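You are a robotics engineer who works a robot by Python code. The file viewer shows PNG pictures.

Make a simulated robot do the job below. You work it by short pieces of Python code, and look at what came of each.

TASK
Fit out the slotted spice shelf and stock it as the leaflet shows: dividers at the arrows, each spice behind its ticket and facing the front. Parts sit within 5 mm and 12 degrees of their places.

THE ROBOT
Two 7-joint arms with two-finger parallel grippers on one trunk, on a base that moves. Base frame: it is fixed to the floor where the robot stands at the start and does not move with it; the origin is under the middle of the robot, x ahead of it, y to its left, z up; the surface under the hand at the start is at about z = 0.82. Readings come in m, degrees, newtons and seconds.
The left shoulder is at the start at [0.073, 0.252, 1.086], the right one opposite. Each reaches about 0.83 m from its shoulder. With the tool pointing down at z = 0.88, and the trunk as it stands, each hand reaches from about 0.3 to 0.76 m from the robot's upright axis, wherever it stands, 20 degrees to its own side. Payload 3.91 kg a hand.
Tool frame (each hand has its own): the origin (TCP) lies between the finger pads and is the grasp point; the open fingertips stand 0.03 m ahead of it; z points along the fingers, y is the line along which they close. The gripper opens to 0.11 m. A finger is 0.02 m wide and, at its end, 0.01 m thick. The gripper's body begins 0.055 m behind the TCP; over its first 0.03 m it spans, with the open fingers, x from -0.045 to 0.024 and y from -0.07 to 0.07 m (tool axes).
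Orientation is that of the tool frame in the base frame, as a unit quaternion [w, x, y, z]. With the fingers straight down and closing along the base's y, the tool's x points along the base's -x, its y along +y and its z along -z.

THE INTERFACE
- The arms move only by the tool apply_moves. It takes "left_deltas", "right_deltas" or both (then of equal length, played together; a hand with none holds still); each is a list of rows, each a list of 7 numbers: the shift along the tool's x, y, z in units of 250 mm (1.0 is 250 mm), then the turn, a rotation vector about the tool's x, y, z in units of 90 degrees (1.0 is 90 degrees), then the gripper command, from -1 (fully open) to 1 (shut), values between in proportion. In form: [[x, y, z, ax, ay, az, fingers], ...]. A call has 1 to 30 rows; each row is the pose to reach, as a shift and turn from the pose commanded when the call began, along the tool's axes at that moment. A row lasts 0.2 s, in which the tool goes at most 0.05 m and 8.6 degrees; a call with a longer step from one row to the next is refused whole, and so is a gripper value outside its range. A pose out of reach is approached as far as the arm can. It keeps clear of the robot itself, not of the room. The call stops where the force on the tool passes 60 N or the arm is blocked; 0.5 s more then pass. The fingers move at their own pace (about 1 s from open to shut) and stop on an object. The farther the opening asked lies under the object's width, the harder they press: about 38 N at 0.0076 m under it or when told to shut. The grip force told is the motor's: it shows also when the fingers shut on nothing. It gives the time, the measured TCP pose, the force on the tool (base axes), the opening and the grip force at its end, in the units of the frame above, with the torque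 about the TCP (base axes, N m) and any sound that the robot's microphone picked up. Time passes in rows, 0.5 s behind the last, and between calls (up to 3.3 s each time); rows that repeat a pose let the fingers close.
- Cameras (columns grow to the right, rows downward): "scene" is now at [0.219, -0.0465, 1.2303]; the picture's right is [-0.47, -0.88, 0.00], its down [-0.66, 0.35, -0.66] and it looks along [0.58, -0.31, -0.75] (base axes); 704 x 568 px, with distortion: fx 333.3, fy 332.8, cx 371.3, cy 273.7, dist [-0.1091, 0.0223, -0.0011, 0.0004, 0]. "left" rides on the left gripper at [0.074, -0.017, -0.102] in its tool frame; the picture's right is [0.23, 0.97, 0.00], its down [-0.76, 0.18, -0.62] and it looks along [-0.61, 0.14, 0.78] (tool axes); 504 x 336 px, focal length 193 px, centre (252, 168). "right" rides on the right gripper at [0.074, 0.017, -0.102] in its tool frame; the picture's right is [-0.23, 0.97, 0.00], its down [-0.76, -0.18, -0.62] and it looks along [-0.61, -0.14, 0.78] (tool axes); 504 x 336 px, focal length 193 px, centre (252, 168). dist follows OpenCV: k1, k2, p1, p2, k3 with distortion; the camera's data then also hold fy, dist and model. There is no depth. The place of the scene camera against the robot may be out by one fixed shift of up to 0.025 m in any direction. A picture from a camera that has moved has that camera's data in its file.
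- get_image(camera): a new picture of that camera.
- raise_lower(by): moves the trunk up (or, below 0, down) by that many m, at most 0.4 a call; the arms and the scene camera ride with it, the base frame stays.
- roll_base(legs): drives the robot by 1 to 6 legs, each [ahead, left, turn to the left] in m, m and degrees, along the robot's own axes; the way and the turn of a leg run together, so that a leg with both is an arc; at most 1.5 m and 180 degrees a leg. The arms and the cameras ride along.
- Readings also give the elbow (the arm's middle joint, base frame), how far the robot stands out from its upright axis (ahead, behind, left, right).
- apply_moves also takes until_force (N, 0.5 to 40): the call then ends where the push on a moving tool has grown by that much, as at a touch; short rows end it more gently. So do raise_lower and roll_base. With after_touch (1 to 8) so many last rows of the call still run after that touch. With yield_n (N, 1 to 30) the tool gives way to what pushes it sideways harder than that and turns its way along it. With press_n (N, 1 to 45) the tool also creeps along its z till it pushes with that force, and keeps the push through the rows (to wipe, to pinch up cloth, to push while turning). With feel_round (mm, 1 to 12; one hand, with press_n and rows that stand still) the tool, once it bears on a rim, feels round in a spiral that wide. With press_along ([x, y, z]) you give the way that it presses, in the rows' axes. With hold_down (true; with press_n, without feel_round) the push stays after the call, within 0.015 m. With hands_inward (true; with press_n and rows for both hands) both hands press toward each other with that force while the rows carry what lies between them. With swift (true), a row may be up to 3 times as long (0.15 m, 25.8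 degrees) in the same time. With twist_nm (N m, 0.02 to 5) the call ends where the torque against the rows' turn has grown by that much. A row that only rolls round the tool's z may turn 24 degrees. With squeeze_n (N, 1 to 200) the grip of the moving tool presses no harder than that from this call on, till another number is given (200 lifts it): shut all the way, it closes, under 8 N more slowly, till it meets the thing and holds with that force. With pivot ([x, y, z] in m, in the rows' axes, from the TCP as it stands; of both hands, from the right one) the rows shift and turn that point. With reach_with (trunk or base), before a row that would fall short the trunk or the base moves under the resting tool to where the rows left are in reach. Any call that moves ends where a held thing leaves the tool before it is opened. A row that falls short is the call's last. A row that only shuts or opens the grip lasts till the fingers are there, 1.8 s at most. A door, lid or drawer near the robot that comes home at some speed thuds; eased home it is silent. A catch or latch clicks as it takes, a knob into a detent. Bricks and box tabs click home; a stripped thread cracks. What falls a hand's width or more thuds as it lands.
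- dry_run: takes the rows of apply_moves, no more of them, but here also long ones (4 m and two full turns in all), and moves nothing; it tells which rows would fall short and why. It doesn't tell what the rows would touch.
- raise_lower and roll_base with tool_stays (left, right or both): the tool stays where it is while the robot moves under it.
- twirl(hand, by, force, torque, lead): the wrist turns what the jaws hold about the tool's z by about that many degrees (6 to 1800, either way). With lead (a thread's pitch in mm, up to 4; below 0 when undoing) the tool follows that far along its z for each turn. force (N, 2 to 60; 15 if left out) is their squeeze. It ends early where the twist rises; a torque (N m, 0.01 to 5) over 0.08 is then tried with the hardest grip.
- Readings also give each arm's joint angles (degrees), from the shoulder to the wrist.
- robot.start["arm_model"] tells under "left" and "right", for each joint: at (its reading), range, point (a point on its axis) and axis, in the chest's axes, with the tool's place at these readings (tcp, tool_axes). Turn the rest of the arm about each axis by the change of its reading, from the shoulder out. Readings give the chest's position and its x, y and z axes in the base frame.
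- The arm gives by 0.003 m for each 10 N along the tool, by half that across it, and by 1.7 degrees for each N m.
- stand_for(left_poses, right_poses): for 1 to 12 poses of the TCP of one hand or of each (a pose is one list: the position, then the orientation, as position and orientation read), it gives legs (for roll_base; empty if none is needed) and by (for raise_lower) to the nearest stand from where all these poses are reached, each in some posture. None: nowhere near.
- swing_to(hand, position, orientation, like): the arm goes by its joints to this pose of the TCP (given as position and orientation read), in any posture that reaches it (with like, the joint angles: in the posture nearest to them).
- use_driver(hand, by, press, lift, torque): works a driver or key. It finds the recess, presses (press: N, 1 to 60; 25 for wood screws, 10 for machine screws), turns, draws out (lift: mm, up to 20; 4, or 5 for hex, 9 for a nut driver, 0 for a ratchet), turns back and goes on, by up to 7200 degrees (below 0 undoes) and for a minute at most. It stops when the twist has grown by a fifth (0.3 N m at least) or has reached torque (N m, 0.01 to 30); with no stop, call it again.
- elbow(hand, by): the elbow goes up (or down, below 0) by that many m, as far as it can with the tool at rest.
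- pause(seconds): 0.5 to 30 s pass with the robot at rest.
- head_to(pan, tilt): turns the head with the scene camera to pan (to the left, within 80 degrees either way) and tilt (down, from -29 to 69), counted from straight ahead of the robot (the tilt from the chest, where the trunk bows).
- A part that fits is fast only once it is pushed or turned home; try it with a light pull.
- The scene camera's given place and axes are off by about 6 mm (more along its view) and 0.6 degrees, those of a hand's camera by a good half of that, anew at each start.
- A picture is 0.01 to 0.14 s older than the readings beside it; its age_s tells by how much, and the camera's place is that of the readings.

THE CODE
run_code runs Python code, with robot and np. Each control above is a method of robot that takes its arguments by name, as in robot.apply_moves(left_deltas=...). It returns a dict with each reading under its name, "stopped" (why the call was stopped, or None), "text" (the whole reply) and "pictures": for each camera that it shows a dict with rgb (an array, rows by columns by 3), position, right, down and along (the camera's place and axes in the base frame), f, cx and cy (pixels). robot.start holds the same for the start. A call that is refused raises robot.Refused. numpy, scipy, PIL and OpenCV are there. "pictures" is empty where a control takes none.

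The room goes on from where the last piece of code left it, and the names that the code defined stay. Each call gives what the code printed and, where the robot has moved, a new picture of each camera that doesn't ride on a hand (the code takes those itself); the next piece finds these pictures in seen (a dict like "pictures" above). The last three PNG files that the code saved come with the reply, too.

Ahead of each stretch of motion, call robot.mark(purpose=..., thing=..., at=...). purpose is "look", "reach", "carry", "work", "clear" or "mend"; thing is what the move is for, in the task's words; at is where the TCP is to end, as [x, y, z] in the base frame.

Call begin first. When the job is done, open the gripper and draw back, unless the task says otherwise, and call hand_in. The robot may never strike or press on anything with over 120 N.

Request:
begin()

```text
The code runs in /workdir/runs/start0.
t: 0.0
left_position: [0.4298, -0.0325, 1.0954]
left_orientation: [0.0, 0.0, 1.0, 0.0]
left_ft_force: [-0.4, 0.3, 0.6]
left_ft_torque: [0.0, 0.01, -0.02]
left_finger_gap: 0.1101
left_grasp_force: 0.0
left_joint angles: [136.1, 5.6, -73.1, 89.0, -74.2, 108.0, -91.8]
left_elbow: [0.3931, 0.2576, 1.1832]
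right_position: [0.3072, -0.3939, 1.1749]
right_orientation: [0.0, 0.001, 1.0, 0.001]
right_ft_force: [0.5, -0.5, 1.1]
right_ft_torque: [-0.03, -0.03, -0.01]
right_finger_gap: 0.1097
right_grasp_force: 0.2
right_joint angles: [41.0, 114.5, 28.6, 116.2, -48.3, 110.2, -141.9]
right_elbow: [0.0726, -0.5455, 1.238]
trunk travel left (down, up): [-0.35, 0.164]
robot x, y, heading: [-0.0009, 0.0006, -0.0]
stands out: [0.485, 0.306, 0.32, 0.628]
chest position: [0.0564, 0.001, 1.0958]
chest axes: [[0.8595, 0.0, -0.5112], [0.0, 1.0, 0.0], [0.5112, 0.0, 0.8595]]
head pan, tilt: [-28.1, 48.5]
at 0 s; pictures: scene
```

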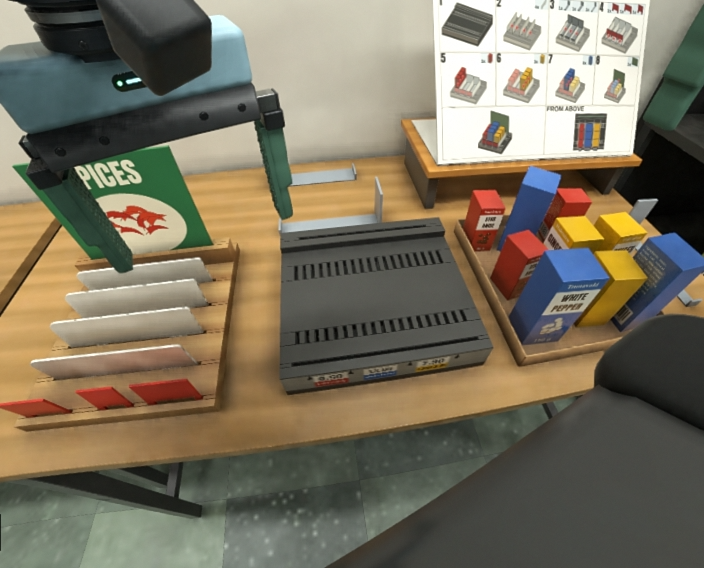

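```python
import cv2, numpy as np
from PIL import Image
print(robot.start.keys())
print(robot.start["arm_model"])
def save(p,name,scale=1,crop=None):
    im=p['rgb'] if isinstance(p,dict) else p
    if crop: 
        x0,y0,x1,y1=crop; im=im[y0:y1,x0:x1]
    if scale!=1: im=cv2.resize(im,None,fx=scale,fy=scale,interpolation=cv2.INTER_CUBIC)
    Image.fromarray(im).save(name)
s=robot.get_image(camera="scene")
print(s.keys())
S0=s['pictures']['scene']
print({k:v for k,v in S0.items() if k!='rgb'})
L0=robot.get_image(camera="left")['pictures']['left']
R0=robot.get_image(camera="right")['pictures']['right']
print({k:v for k,v in L0.items() if k!='rgb'})
print({k:v for k,v in R0.items() if k!='rgb'})
save(S0,'leaf.png',5,(420,0,660,180))
save(L0,'L0.png',2.5)
save(R0,'R0.png',2.5)
```

```text
dict_keys(['stopped', 'text', 't', 'left_position', 'left_orientation', 'left_ft_force', 'left_ft_torque', 'left_finger_gap', 'left_grasp_force', 'left_joint angles', 'left_elbow', 'right_position', 'right_orientation', 'right_ft_force', 'right_ft_torque', 'right_finger_gap', 'right_grasp_force', 'right_joint angles', 'right_elbow', 'trunk travel left (down, up)', 'robot x, y, heading', 'stands out', 'chest position', 'chest axes', 'head pan, tilt', 'pictures', 'arm_model'])
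{'left': {'at': [136.11, 5.56, -73.14, 88.96, -74.24, 107.99, -91.79], 'range': [[-66.0, 170.0], [-23.0, 147.0], [-147.0, 147.0], [2.0, 144.0], [-164.0, 164.0], [-115.0, 115.0], [-172.0, 172.0]], 'point': [[0.02, 0.182, 0.0], [0.02, 0.252, 0.0], [0.0889, 0.2617, 0.0716], [0.2453, 0.2557, 0.2468], [0.2531, 0.1656, 0.2957], [0.2254, -0.0329, 0.3544], [0.2535, -0.0329, 0.3071]], 'axis': [[0.0, -1.0, 0.0], [-0.7207, 0.0, 0.6932], [-0.69, -0.0969, -0.7173], [0.7092, -0.2886, -0.6432], [0.1322, 0.9506, -0.2808], [0.8591, 0.0314, 0.5108], [-0.5111, 0.0001, 0.8595]], 'slides': [False, False, False, False, False, False, False], 'tcp': [0.3225, -0.033, 0.1911], 'tool_axes': [[-0.8595, -0.0002, -0.5111], [-0.0001, 1.0, -0.0001], [0.5111, -0.0001, -0.8595]]}, 'right': {'at': [41.02, 114.52, 28.58, 116.19, -48.29, 110.16, -141.85], 'range': [[-66.0, 170.0], [-23.0, 147.0], [-147.0, 147.0], [2.0, 144.0], [-164.0, 164.0], [-115.0, 115.0], [-172.0, 172.0]], 'point': [[0.02, -0.182, 0.0], [0.02, -0.252, 0.0], [-0.0072, -0.3428, 0.0313], [-0.0593, -0.5488, 0.1313], [-0.0166, -0.5137, 0.218], [0.0791, -0.3926, 0.3587], [0.1072, -0.3926, 0.3114]], 'axis': [[0.0, -1.0, 0.0], [-0.7544, 0.0, -0.6564], [-0.2724, -0.9098, 0.3131], [-0.8853, 0.3644, 0.2888], [0.4583, 0.5797, 0.6737], [-0.5308, 0.7865, -0.3157], [0.5112, 0.0, -0.8594]], 'slides': [False, False, False, False, False, False, False], 'tcp': [0.1763, -0.3926, 0.1954], 'tool_axes': [[-0.8594, 0.0001, -0.5112], [0.0001, 1.0, 0.0001], [0.5112, 0.0, -0.8594]]}}
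dict_keys(['stopped', 'text', 'taken', 'pictures'])
{'position': array([ 0.219 , -0.0465,  1.2303]), 'right': array([-0.4713, -0.882 ,  0.    ]), 'down': array([-0.6604,  0.3529, -0.6628]), 'along': array([ 0.5846, -0.3124, -0.7488]), 'f': 333.3, 'cx': 371.3, 'cy': 273.7, 'fy': 332.8, 'dist': array([-0.1091,  0.0223, -0.0011,  0.0004,  0.    ]), 'model': 'radial', 'age_s': 0.044}
{'position': array([ 0.3575, -0.0494,  1.1984]), 'right': array([-2.274e-01,  9.738e-01, -5.000e-04]), 'down': array([0.7613, 0.1781, 0.6234]), 'along': array([ 0.6072,  0.1413, -0.7819]), 'f': 193.0, 'cx': 252.0, 'cy': 168.0, 'age_s': 0.026}
{'position': array([ 0.2338, -0.3768,  1.275 ]), 'right': array([ 2.271e-01,  9.738e-01, -3.000e-04]), 'down': array([ 0.7612, -0.1774,  0.6238]), 'along': array([ 0.6073, -0.1419, -0.7816]), 'f': 193.0, 'cx': 252.0, 'cy': 168.0, 'age_s': 0.022}
at 0 s; pictures: leaf.png, L0.png, R0.png
```

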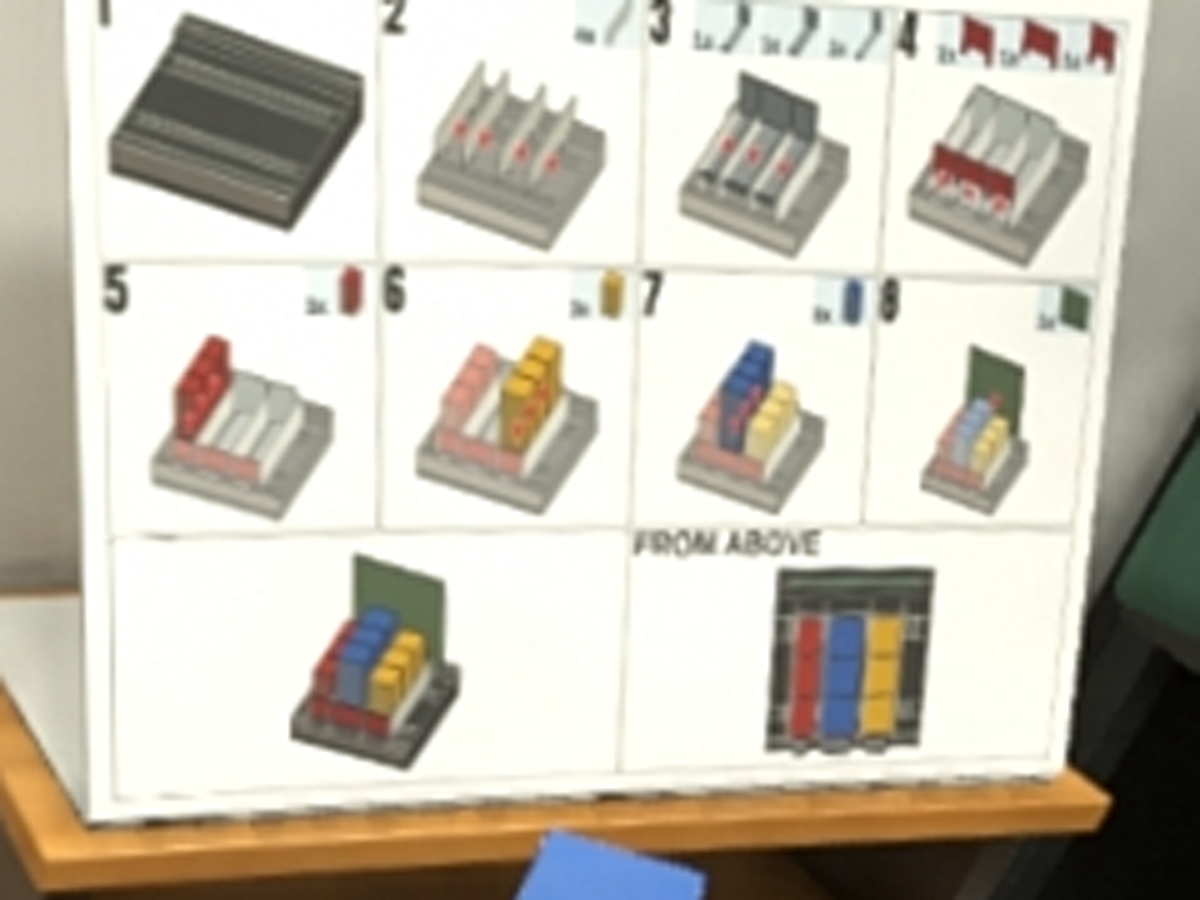

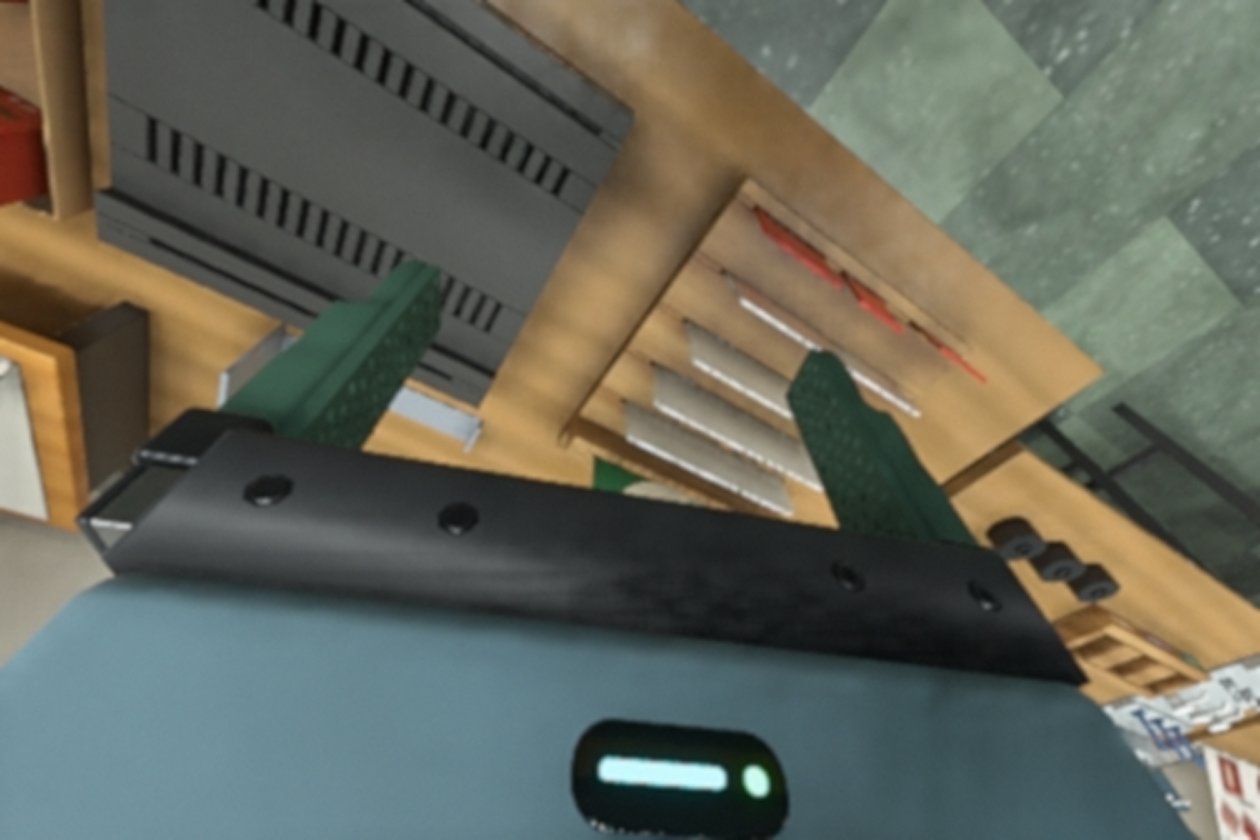

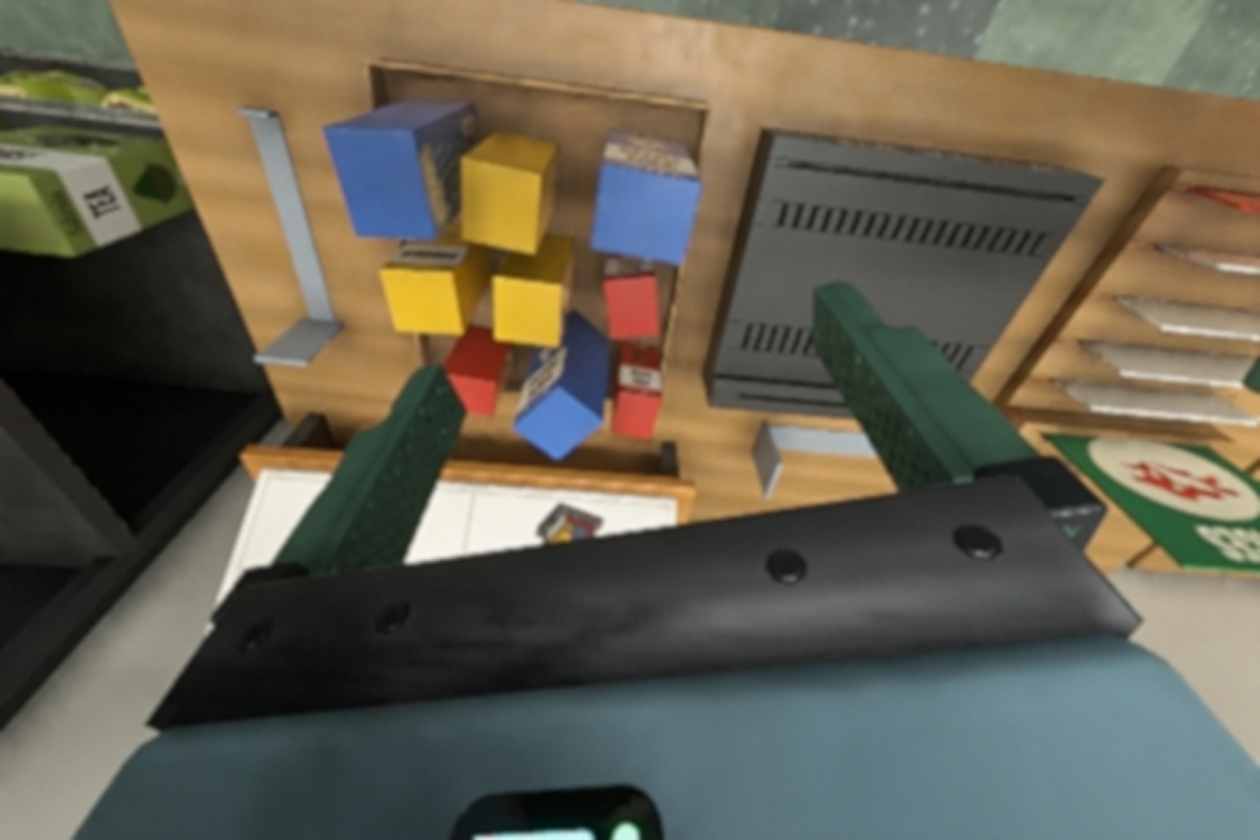

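```python
save(S0,'a.png',5,(260,150,510,410))
save(S0,'b.png',5,(0,130,260,440))
save(S0,'c.png',5,(445,150,704,380))
```

```text
at 0 s; pictures: a.png, b.png, c.png
```

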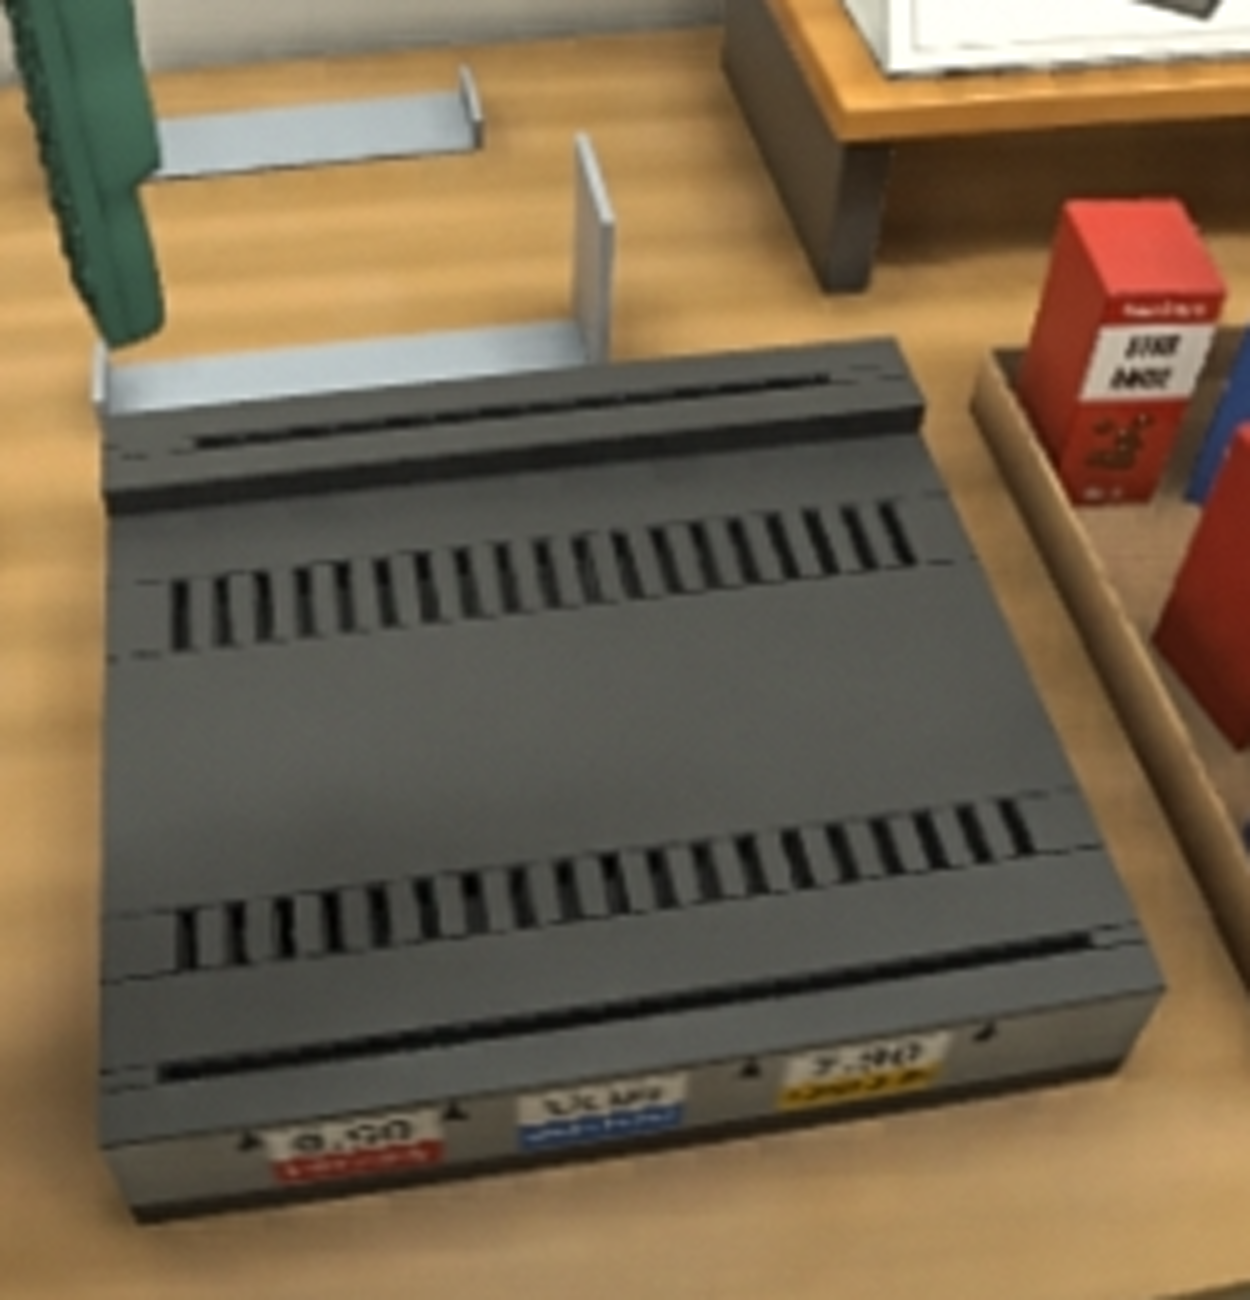

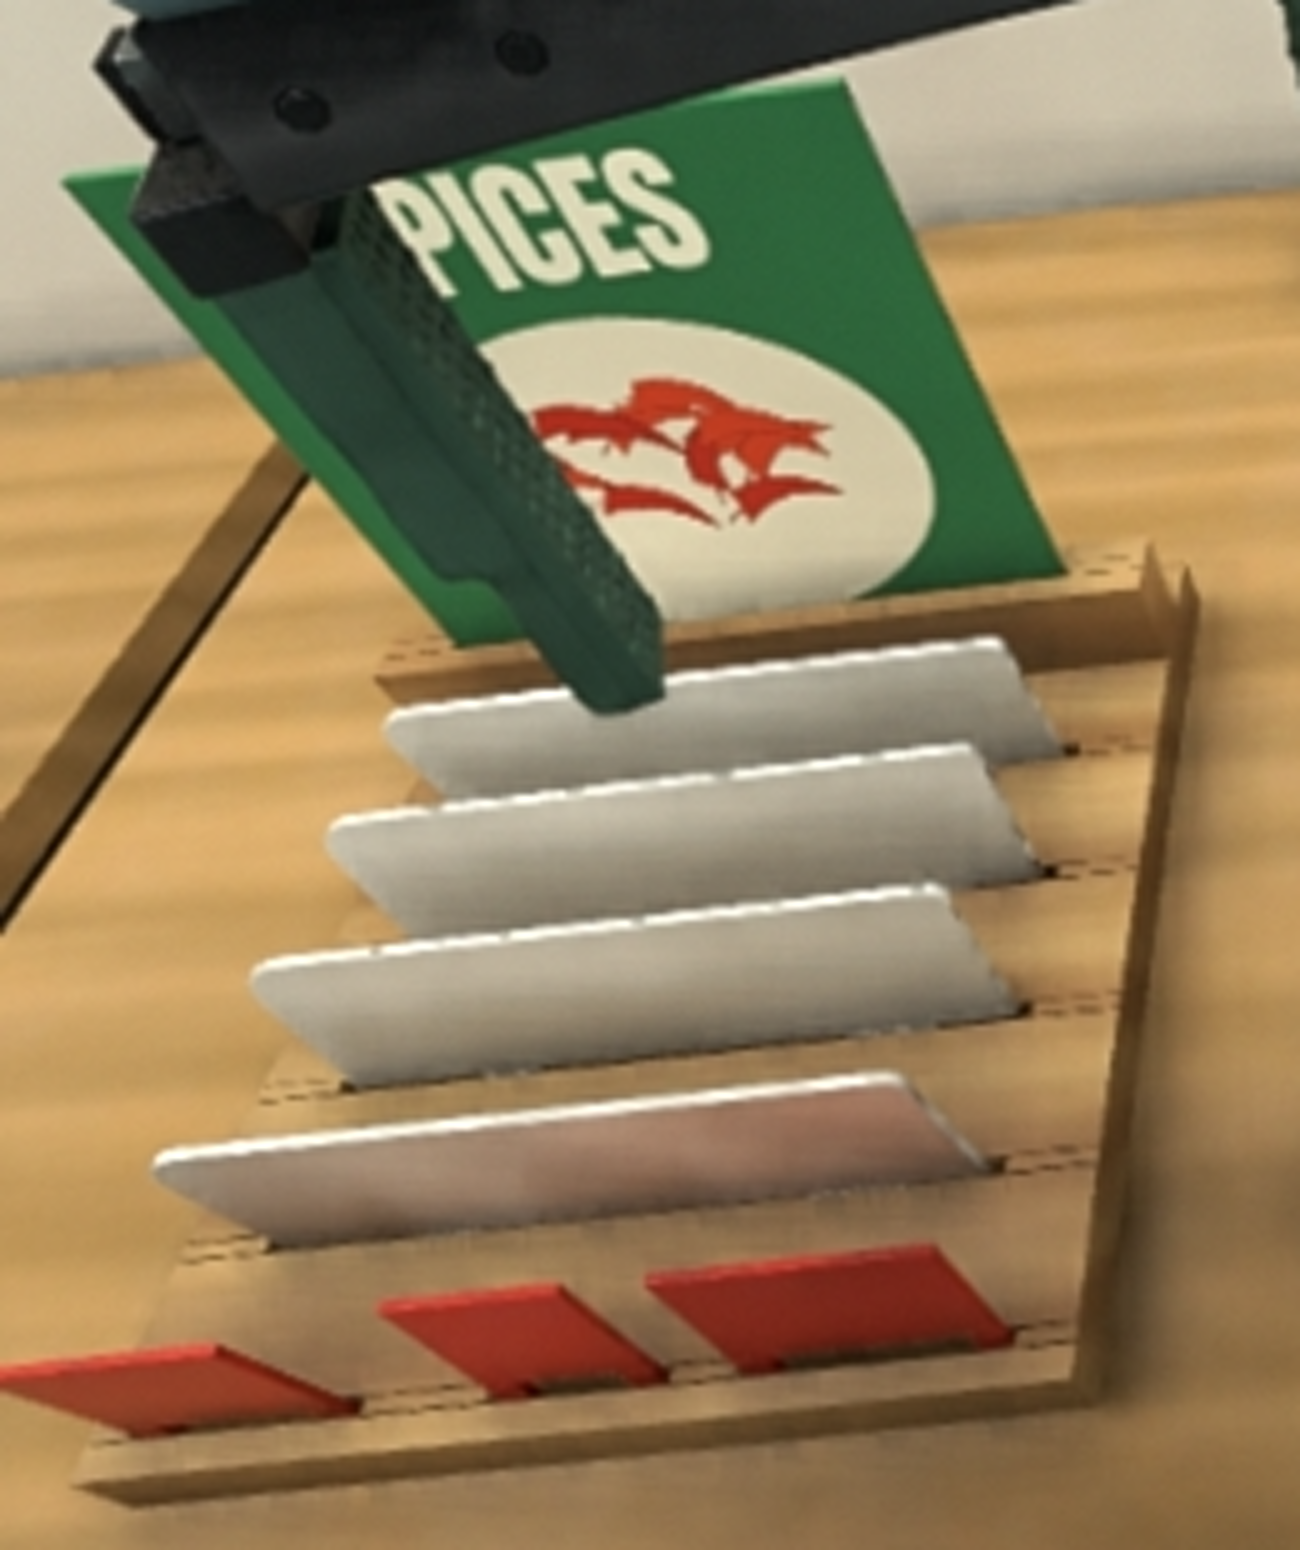

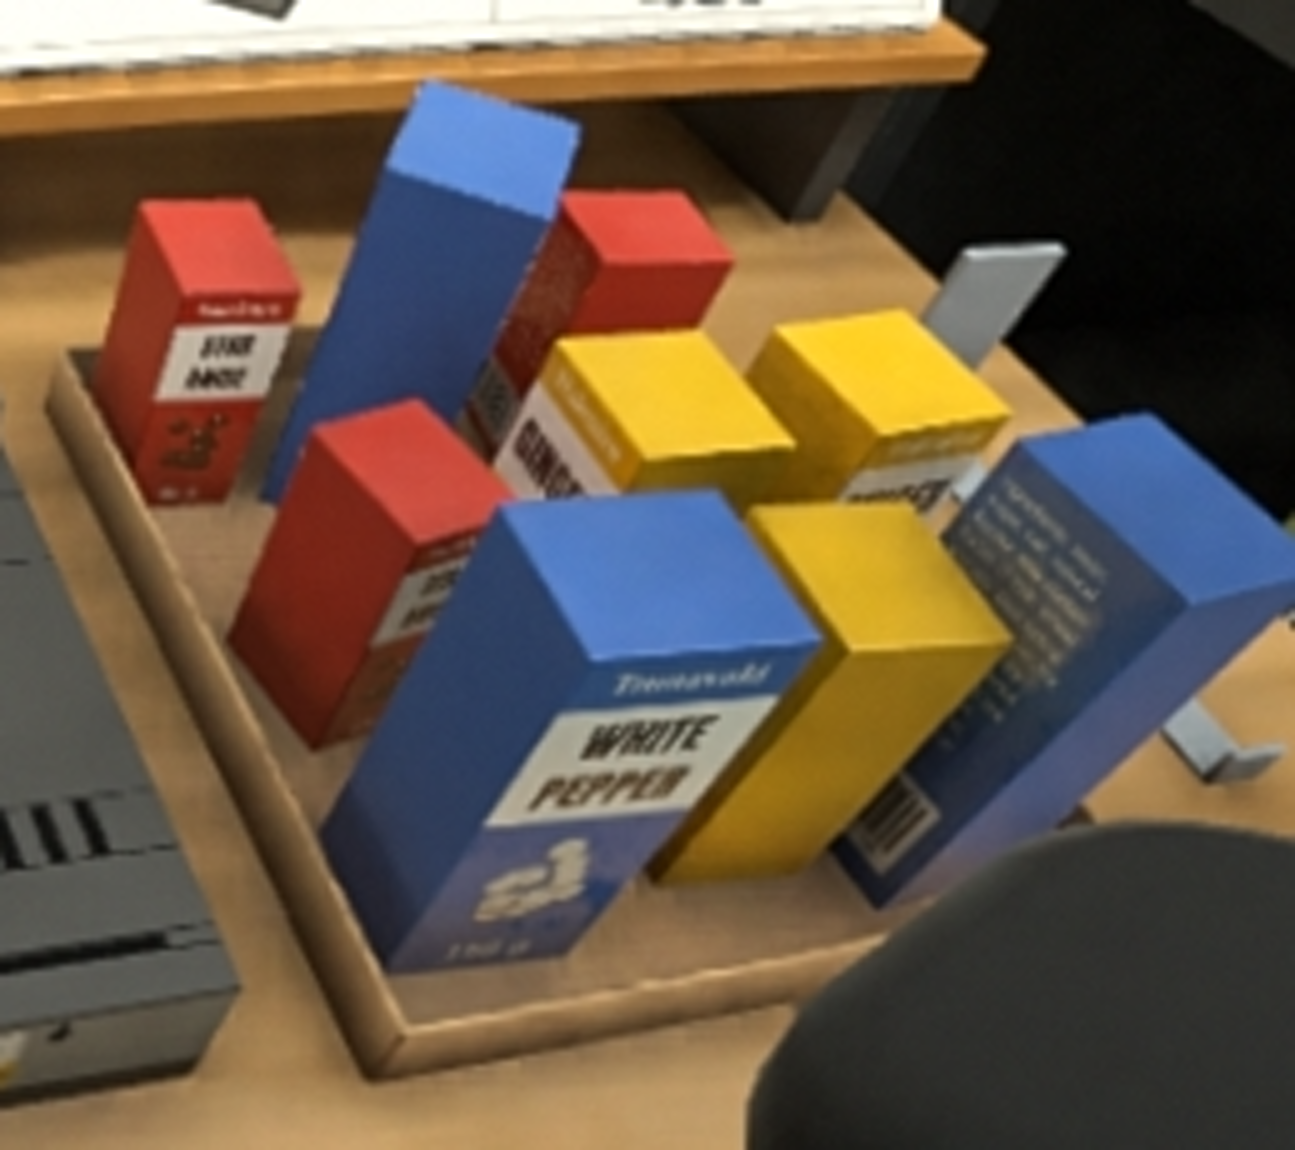

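```python
from scipy.spatial.transform import Rotation as Rot
from scipy.optimize import least_squares
np.set_printoptions(precision=4,suppress=True,linewidth=160)
def KD(c):
    K=np.array([[c['f'],0,c['cx']],[0,c.get('fy',c['f']),c['cy']],[0,0,1.]])
    return K,np.array(c.get('dist',np.zeros(5)),float)
def Rc(c):
    M=np.array([c['right'],c['down'],c['along']]).T
    u,_,vt=np.linalg.svd(M); return u@vt
def ray(c,uv):
    K,D=KD(c)
    n=cv2.undistortPointsIter(np.array(uv,float).reshape(-1,1,2),K,D,None,None,(3,50,1e-10)).reshape(-1,2)
    d=np.c_[n,np.ones(len(n))]@Rc(c).T
    d/=np.linalg.norm(d,axis=1)[:,None]
    return d[0] if np.ndim(uv)==1 else d
def proj(c,P):
    P=np.array(P,float); one=P.ndim==1
    q=(P.reshape(-1,3)-c['position'])@Rc(c)
    K,D=KD(c)
    x=q[:,0]/q[:,2]; y=q[:,1]/q[:,2]; r2=x*x+y*y
    k=1+D[0]*r2+D[1]*r2*r2+D[4]*r2**3
    xd=x*k+2*D[2]*x*y+D[3]*(r2+2*x*x); yd=y*k+D[2]*(r2+2*y*y)+2*D[3]*x*y
    o=np.c_[K[0,0]*xd+K[0,2],K[1,1]*yd+K[1,2]]
    o[q[:,2]<=0]=-1e4
    return o[0] if one else o
def onz(c,uv,z):
    d=ray(c,uv); t=(z-c['position'][2])/d[...,2]
    return c['position']+d*np.asarray(t)[...,None]
def tri(obs):
    A=np.zeros((3,3)); b=np.zeros(3)
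    for c,uv in obs:
        d=ray(c,uv); M=np.eye(3)-np.outer(d,d); A+=M; b+=M@c['position']
    P=np.linalg.solve(A,b)
    return P,[np.round(proj(c,P)-np.array(uv),1) for c,uv in obs]
def cp(x,y,scale,x0=0,y0=0): return ((x+.5)/scale-.5+x0,(y+.5)/scale-.5+y0)
A_=lambda x,y:cp(x,y,5,260,150)
B_=lambda x,y:cp(x,y,5,0,130)
C_=lambda x,y:cp(x,y,5,445,150)
H_=lambda x,y:cp(x,y,2.5)
print('FL',tri([(S0,A_(101,1147)),(L0,H_(634,110)),(R0,H_(1102,180))]))
print('FR',tri([(S0,A_(1165,987)),(R0,H_(775,130))]))
print('BR rail',tri([(S0,A_(893,337)),(L0,H_(99,239)),(R0,H_(711,404))]))
print('BL rail',tri([(S0,A_(104,414)),(L0,H_(480,407))]))
print('rack FR',tri([(S0,B_(1075,1380)),(L0,H_(748,180)),(R0,H_(1177,168))]))
print('tray FL',tri([(S0,C_(408,1033)),(R0,H_(706,106))]))
print('blue1 tl',tri([(S0,C_(590,660)),(R0,H_(700,181))]))
print('blue1 tr',tri([(S0,C_(822,640)),(R0,H_(601,163))]))
print('blue1 bl',tri([(S0,C_(499,506)),(R0,H_(684,263))]))
```

```text
FL (array([ 0.3989, -0.0367,  0.8696]), [array([9.4, 3.1]), array([0.8, 8. ]), array([ 4.5, -1.8])])
FR (array([ 0.3207, -0.2821,  0.8527]), [array([4.1, 4.9]), array([0.9, 4.5])])
BR rail (array([ 0.544 , -0.36  ,  0.8773]), [array([7. , 2.1]), array([5.1, 4.3]), array([1.7, 0.9])])
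BL rail (array([ 0.5689, -0.1   ,  0.9394]), [array([ 2.4, -1.6]), array([ 2.4, -0.2])])
rack FR (array([0.4214, 0.0505, 0.832 ]), [array([7.1, 3.8]), array([0.2, 4.2]), array([3.1, 0. ])])
tray FL (array([ 0.2954, -0.3288,  0.8282]), [array([3.5, 3.8]), array([0.8, 3.8])])
blue1 tl (array([ 0.3183, -0.3503,  0.9487]), [array([3.8, 4.1]), array([1.1, 4.1])])
blue1 tr (array([ 0.2947, -0.4076,  0.9486]), [array([4.2, 3.8]), array([1.4, 4.3])])
blue1 bl (array([ 0.3653, -0.3684,  0.9498]), [array([2.4, 3. ]), array([0.8, 2.7])])
at 0 s; pictures: none, as the robot has not moved
```

```python
robot.mark(purpose="look",thing="leaflet",at=[0.3072,-0.3939,1.1749])
r=robot.head_to(pan=-42,tilt=32)
print(r['text'])
S1=robot.get_image(camera="scene")['pictures']['scene']
print({k:v for k,v in S1.items() if k!='rgb'})
save(S1,'a.png',2)
```

```text
t: 1.2
left_position: [0.4298, -0.0324, 1.0954]
left_orientation: [0.0, 0.0, 1.0, 0.0]
left_ft_force: [0.6, 0.5, 1.2]
left_ft_torque: [-0.03, 0.03, -0.02]
left_finger_gap: 0.1101
left_grasp_force: 0.1
left_joint angles: [136.1, 5.6, -73.1, 89.0, -74.2, 108.0, -91.8]
left_elbow: [0.3931, 0.2576, 1.1832]
right_position: [0.3072, -0.3939, 1.1749]
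right_orientation: [0.0, 0.001, 1.0, 0.001]
right_ft_force: [0.2, 0.2, 0.4]
right_ft_torque: [0.0, 0.04, 0.02]
right_finger_gap: 0.1097
right_grasp_force: 0.0
right_joint angles: [41.0, 114.5, 28.6, 116.2, -48.3, 110.2, -141.9]
right_elbow: [0.0726, -0.5455, 1.238]
trunk travel left (down, up): [-0.35, 0.164]
robot x, y, heading: [-0.0009, 0.0006, -0.0]
stands out: [0.485, 0.306, 0.32, 0.628]
chest position: [0.0564, 0.001, 1.0958]
chest axes: [[0.8595, 0.0, -0.5112], [0.0, 1.0, 0.0], [0.5112, 0.0, 0.8595]]
head pan, tilt: [-42.0, 32.0]
{'position': array([ 0.2178, -0.0774,  1.2613]), 'right': array([-0.6692, -0.7431,  0.    ]), 'down': array([-0.3939,  0.3548, -0.8479]), 'along': array([ 0.6301, -0.5674, -0.5301]), 'f': 333.3, 'cx': 371.3, 'cy': 273.7, 'fy': 332.8, 'dist': array([-0.1091,  0.0223, -0.0011,  0.0004,  0.    ]), 'model': 'radial', 'age_s': 0.039}
at 1 s; pictures: scene, a.png
```

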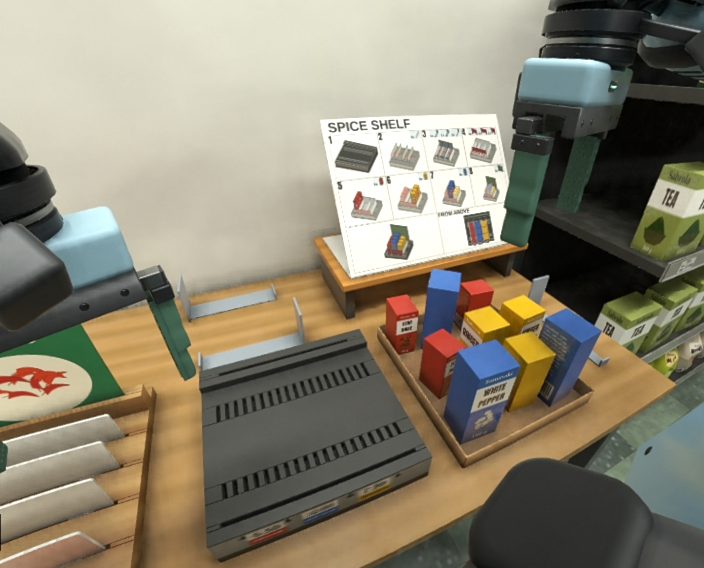

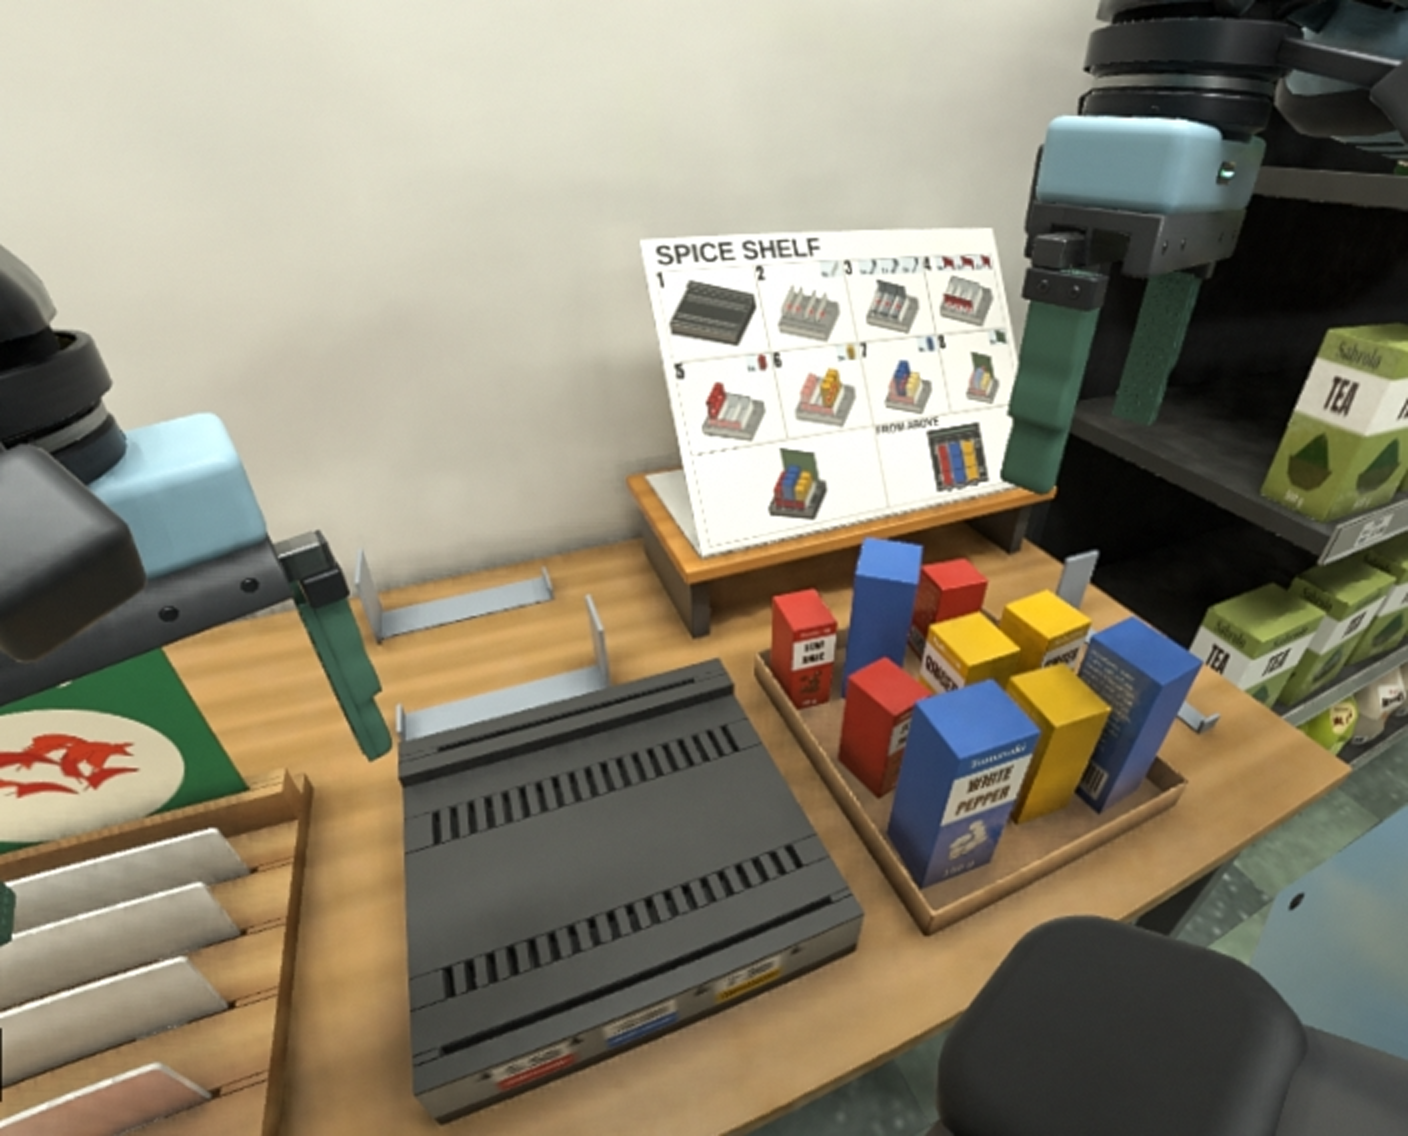

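```python
def grid(p,name,scale,crop,step=10,pts=None,lines=None,gamma=1):
    im=p['rgb'] if isinstance(p,dict) else p
    x0,y0,x1,y1=crop
    im=im[y0:y1,x0:x1]
    if gamma!=1: im=(255*(im/255.)**gamma).astype(np.uint8)
    im=cv2.resize(im,None,fx=scale,fy=scale,interpolation=cv2.INTER_CUBIC).copy()
    T=lambda q:(int(round(((q[0]-x0+.5)*scale-.5)*16)),int(round(((q[1]-y0+.5)*scale-.5)*16)))
    if pts is not None:
        for q in pts:
            if abs(q[0])<3000 and abs(q[1])<3000: cv2.circle(im,T(q),40,(255,0,255),-1,cv2.LINE_AA,4)
    if lines is not None:
        for a,b in lines:
            if max(abs(a[0]),abs(b[0]),abs(a[1]),abs(b[1]))<3000: cv2.line(im,T(a),T(b),(0,255,0),1,cv2.LINE_AA,4)
    Image.fromarray(im).save(name)
grid(S1,'a.png',7,(315,110,515,280))
grid(S1,'b.png',5,(165,260,445,565))
grid(S1,'c.png',5,(365,255,625,475))
```

```text
at 1 s; pictures: a.png, b.png, c.png
```

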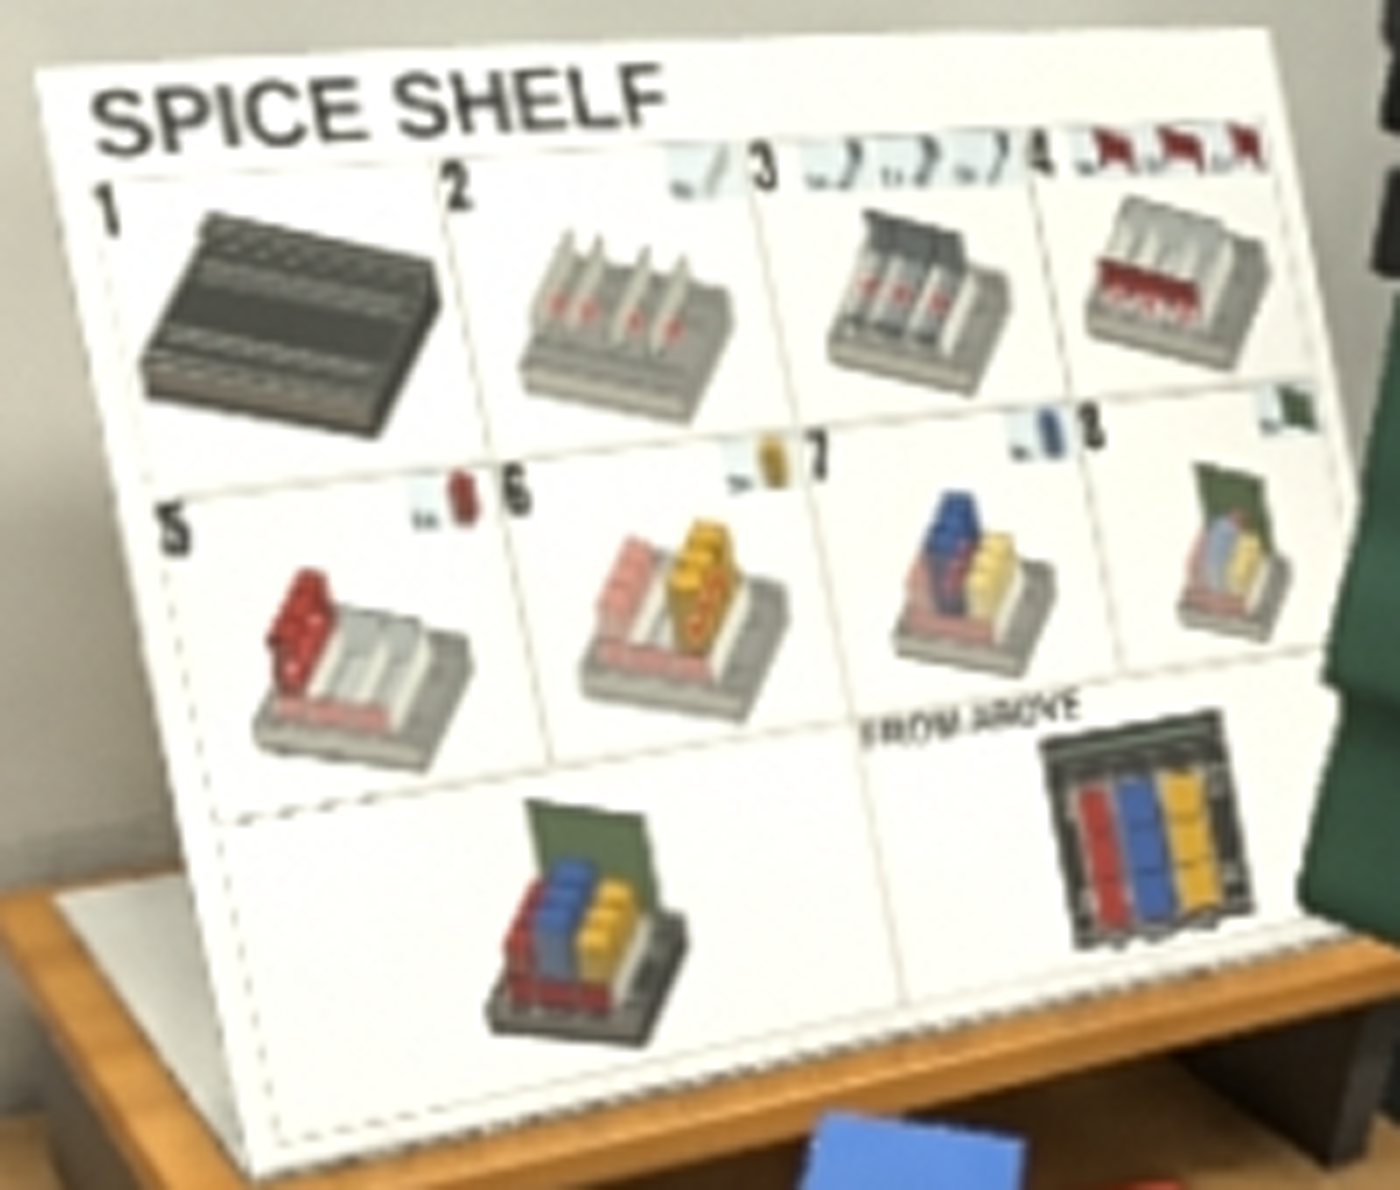

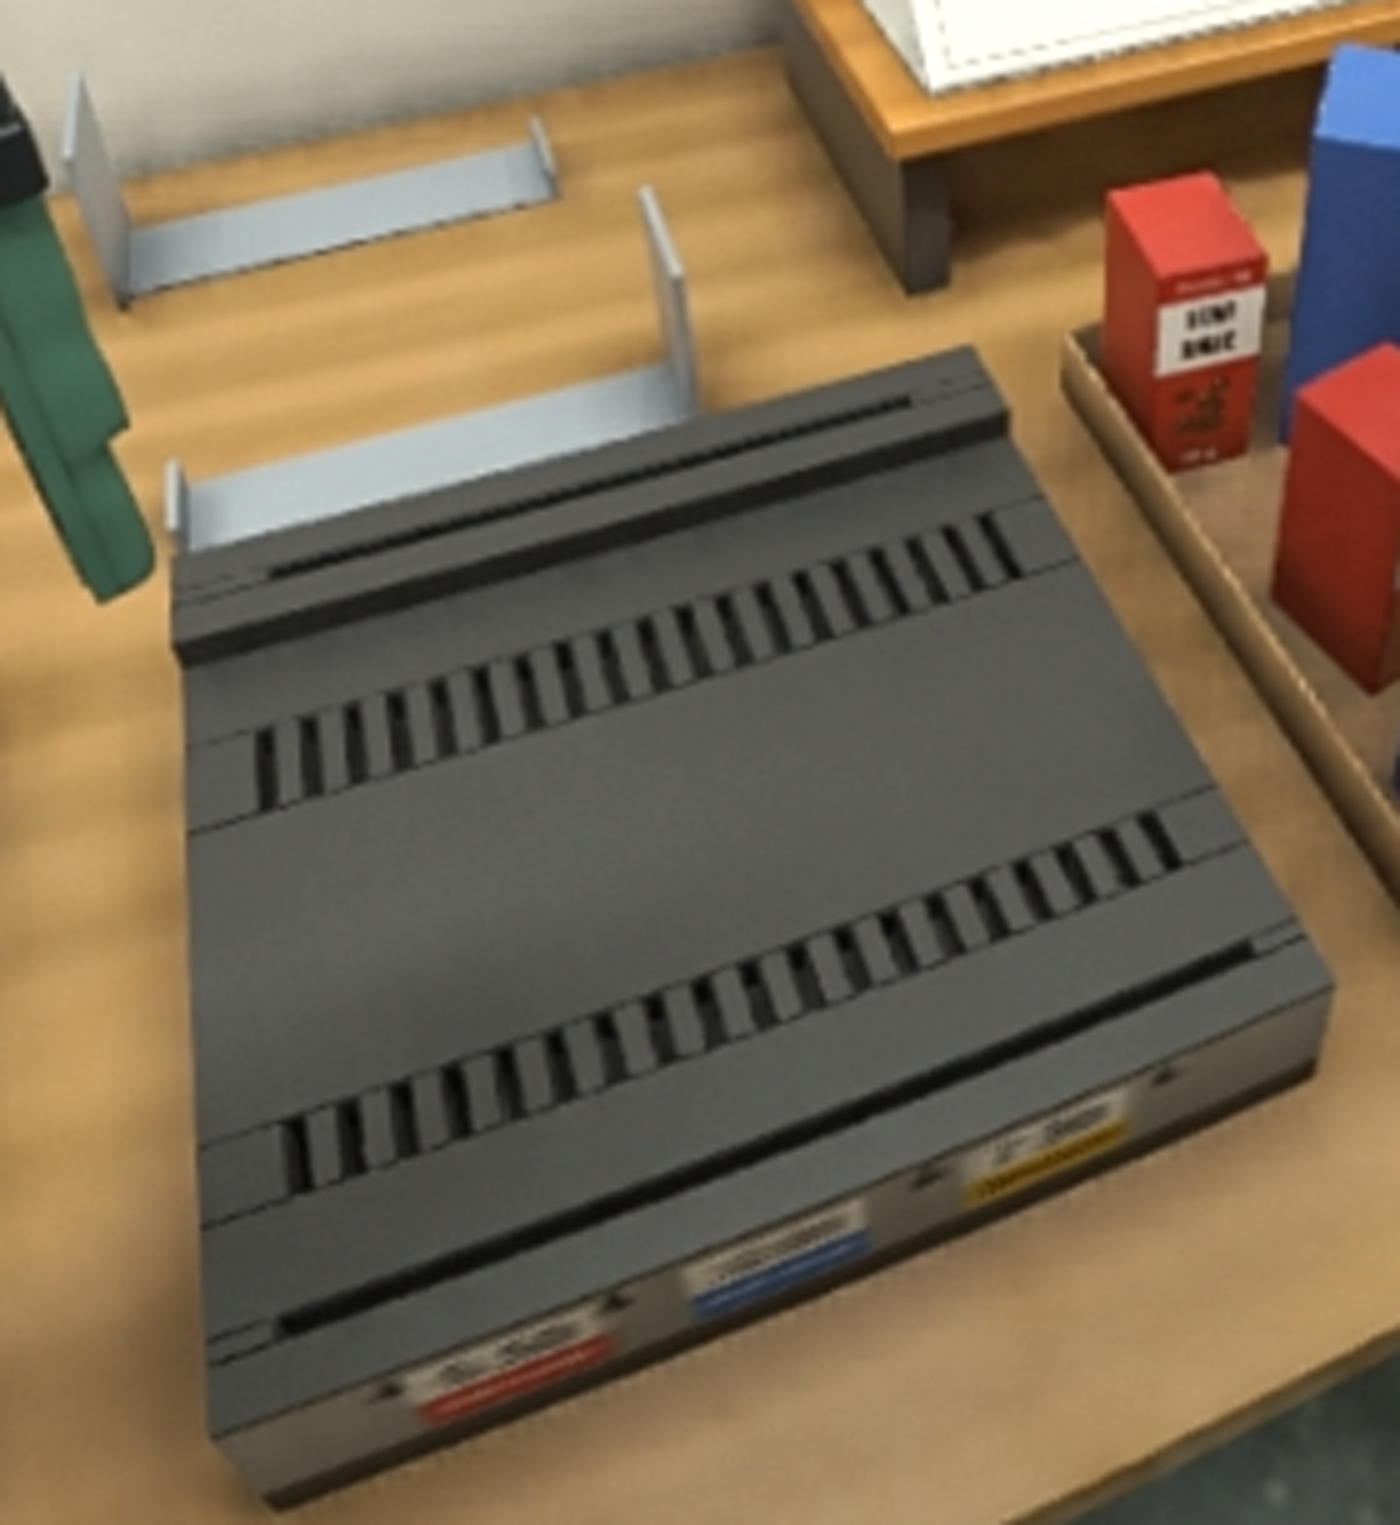

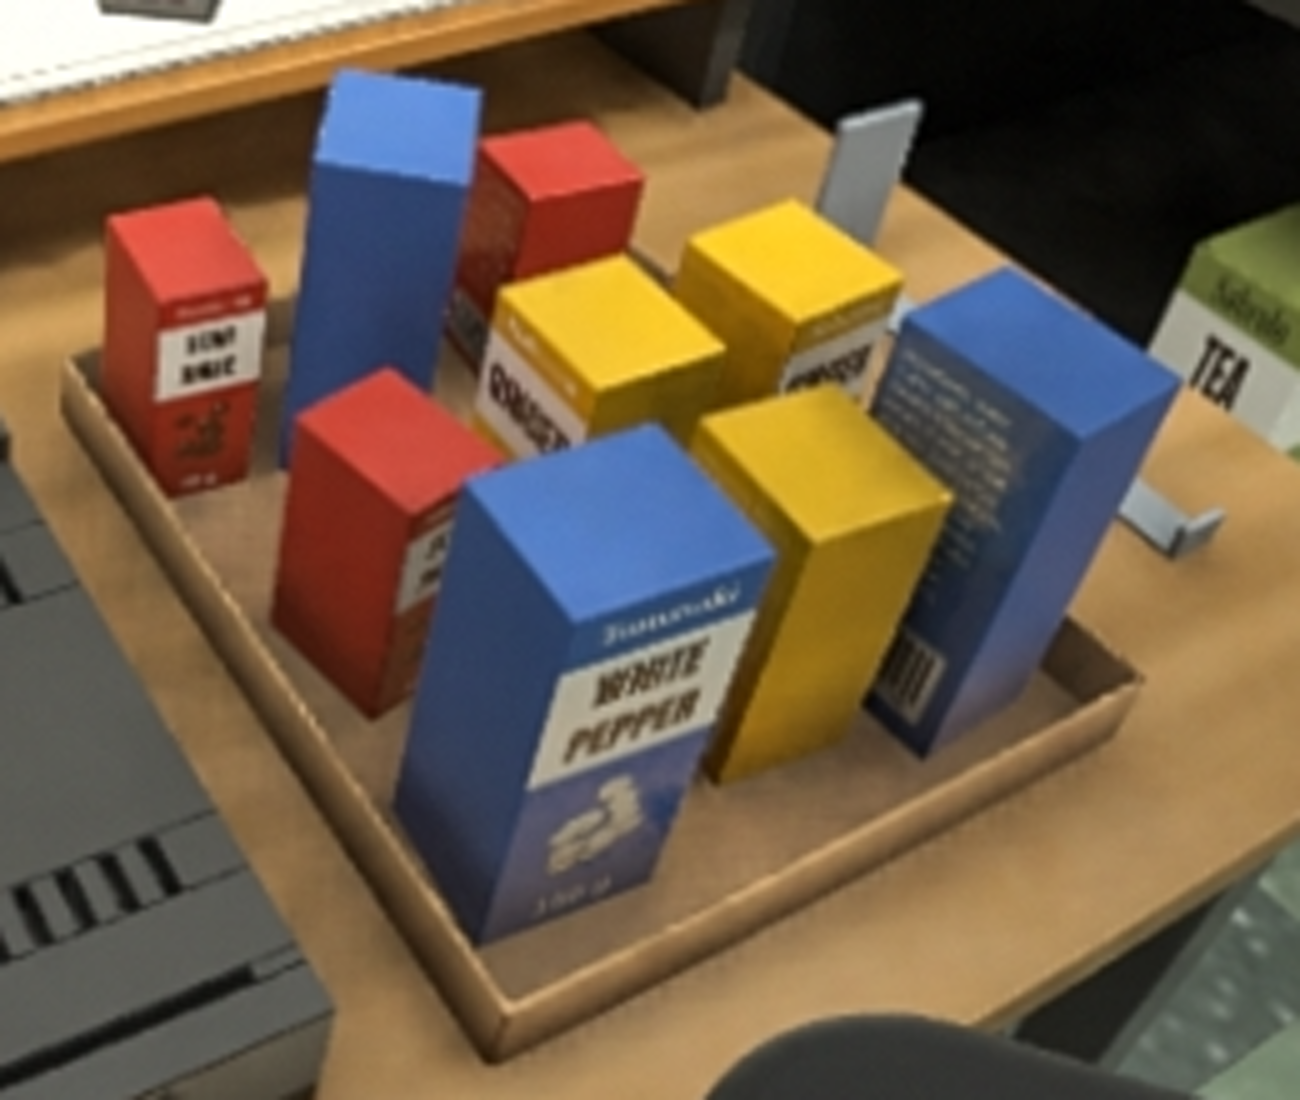

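```python
grid(R0,'a.png',7,(90,15,295,200))
grid(R0,'b.png',6,(275,40,504,240),gamma=0.7)
grid(L0,'c.png',4,(30,0,390,215),gamma=0.7)
```

```text
at 1 s; pictures: a.png, b.png, c.png
```

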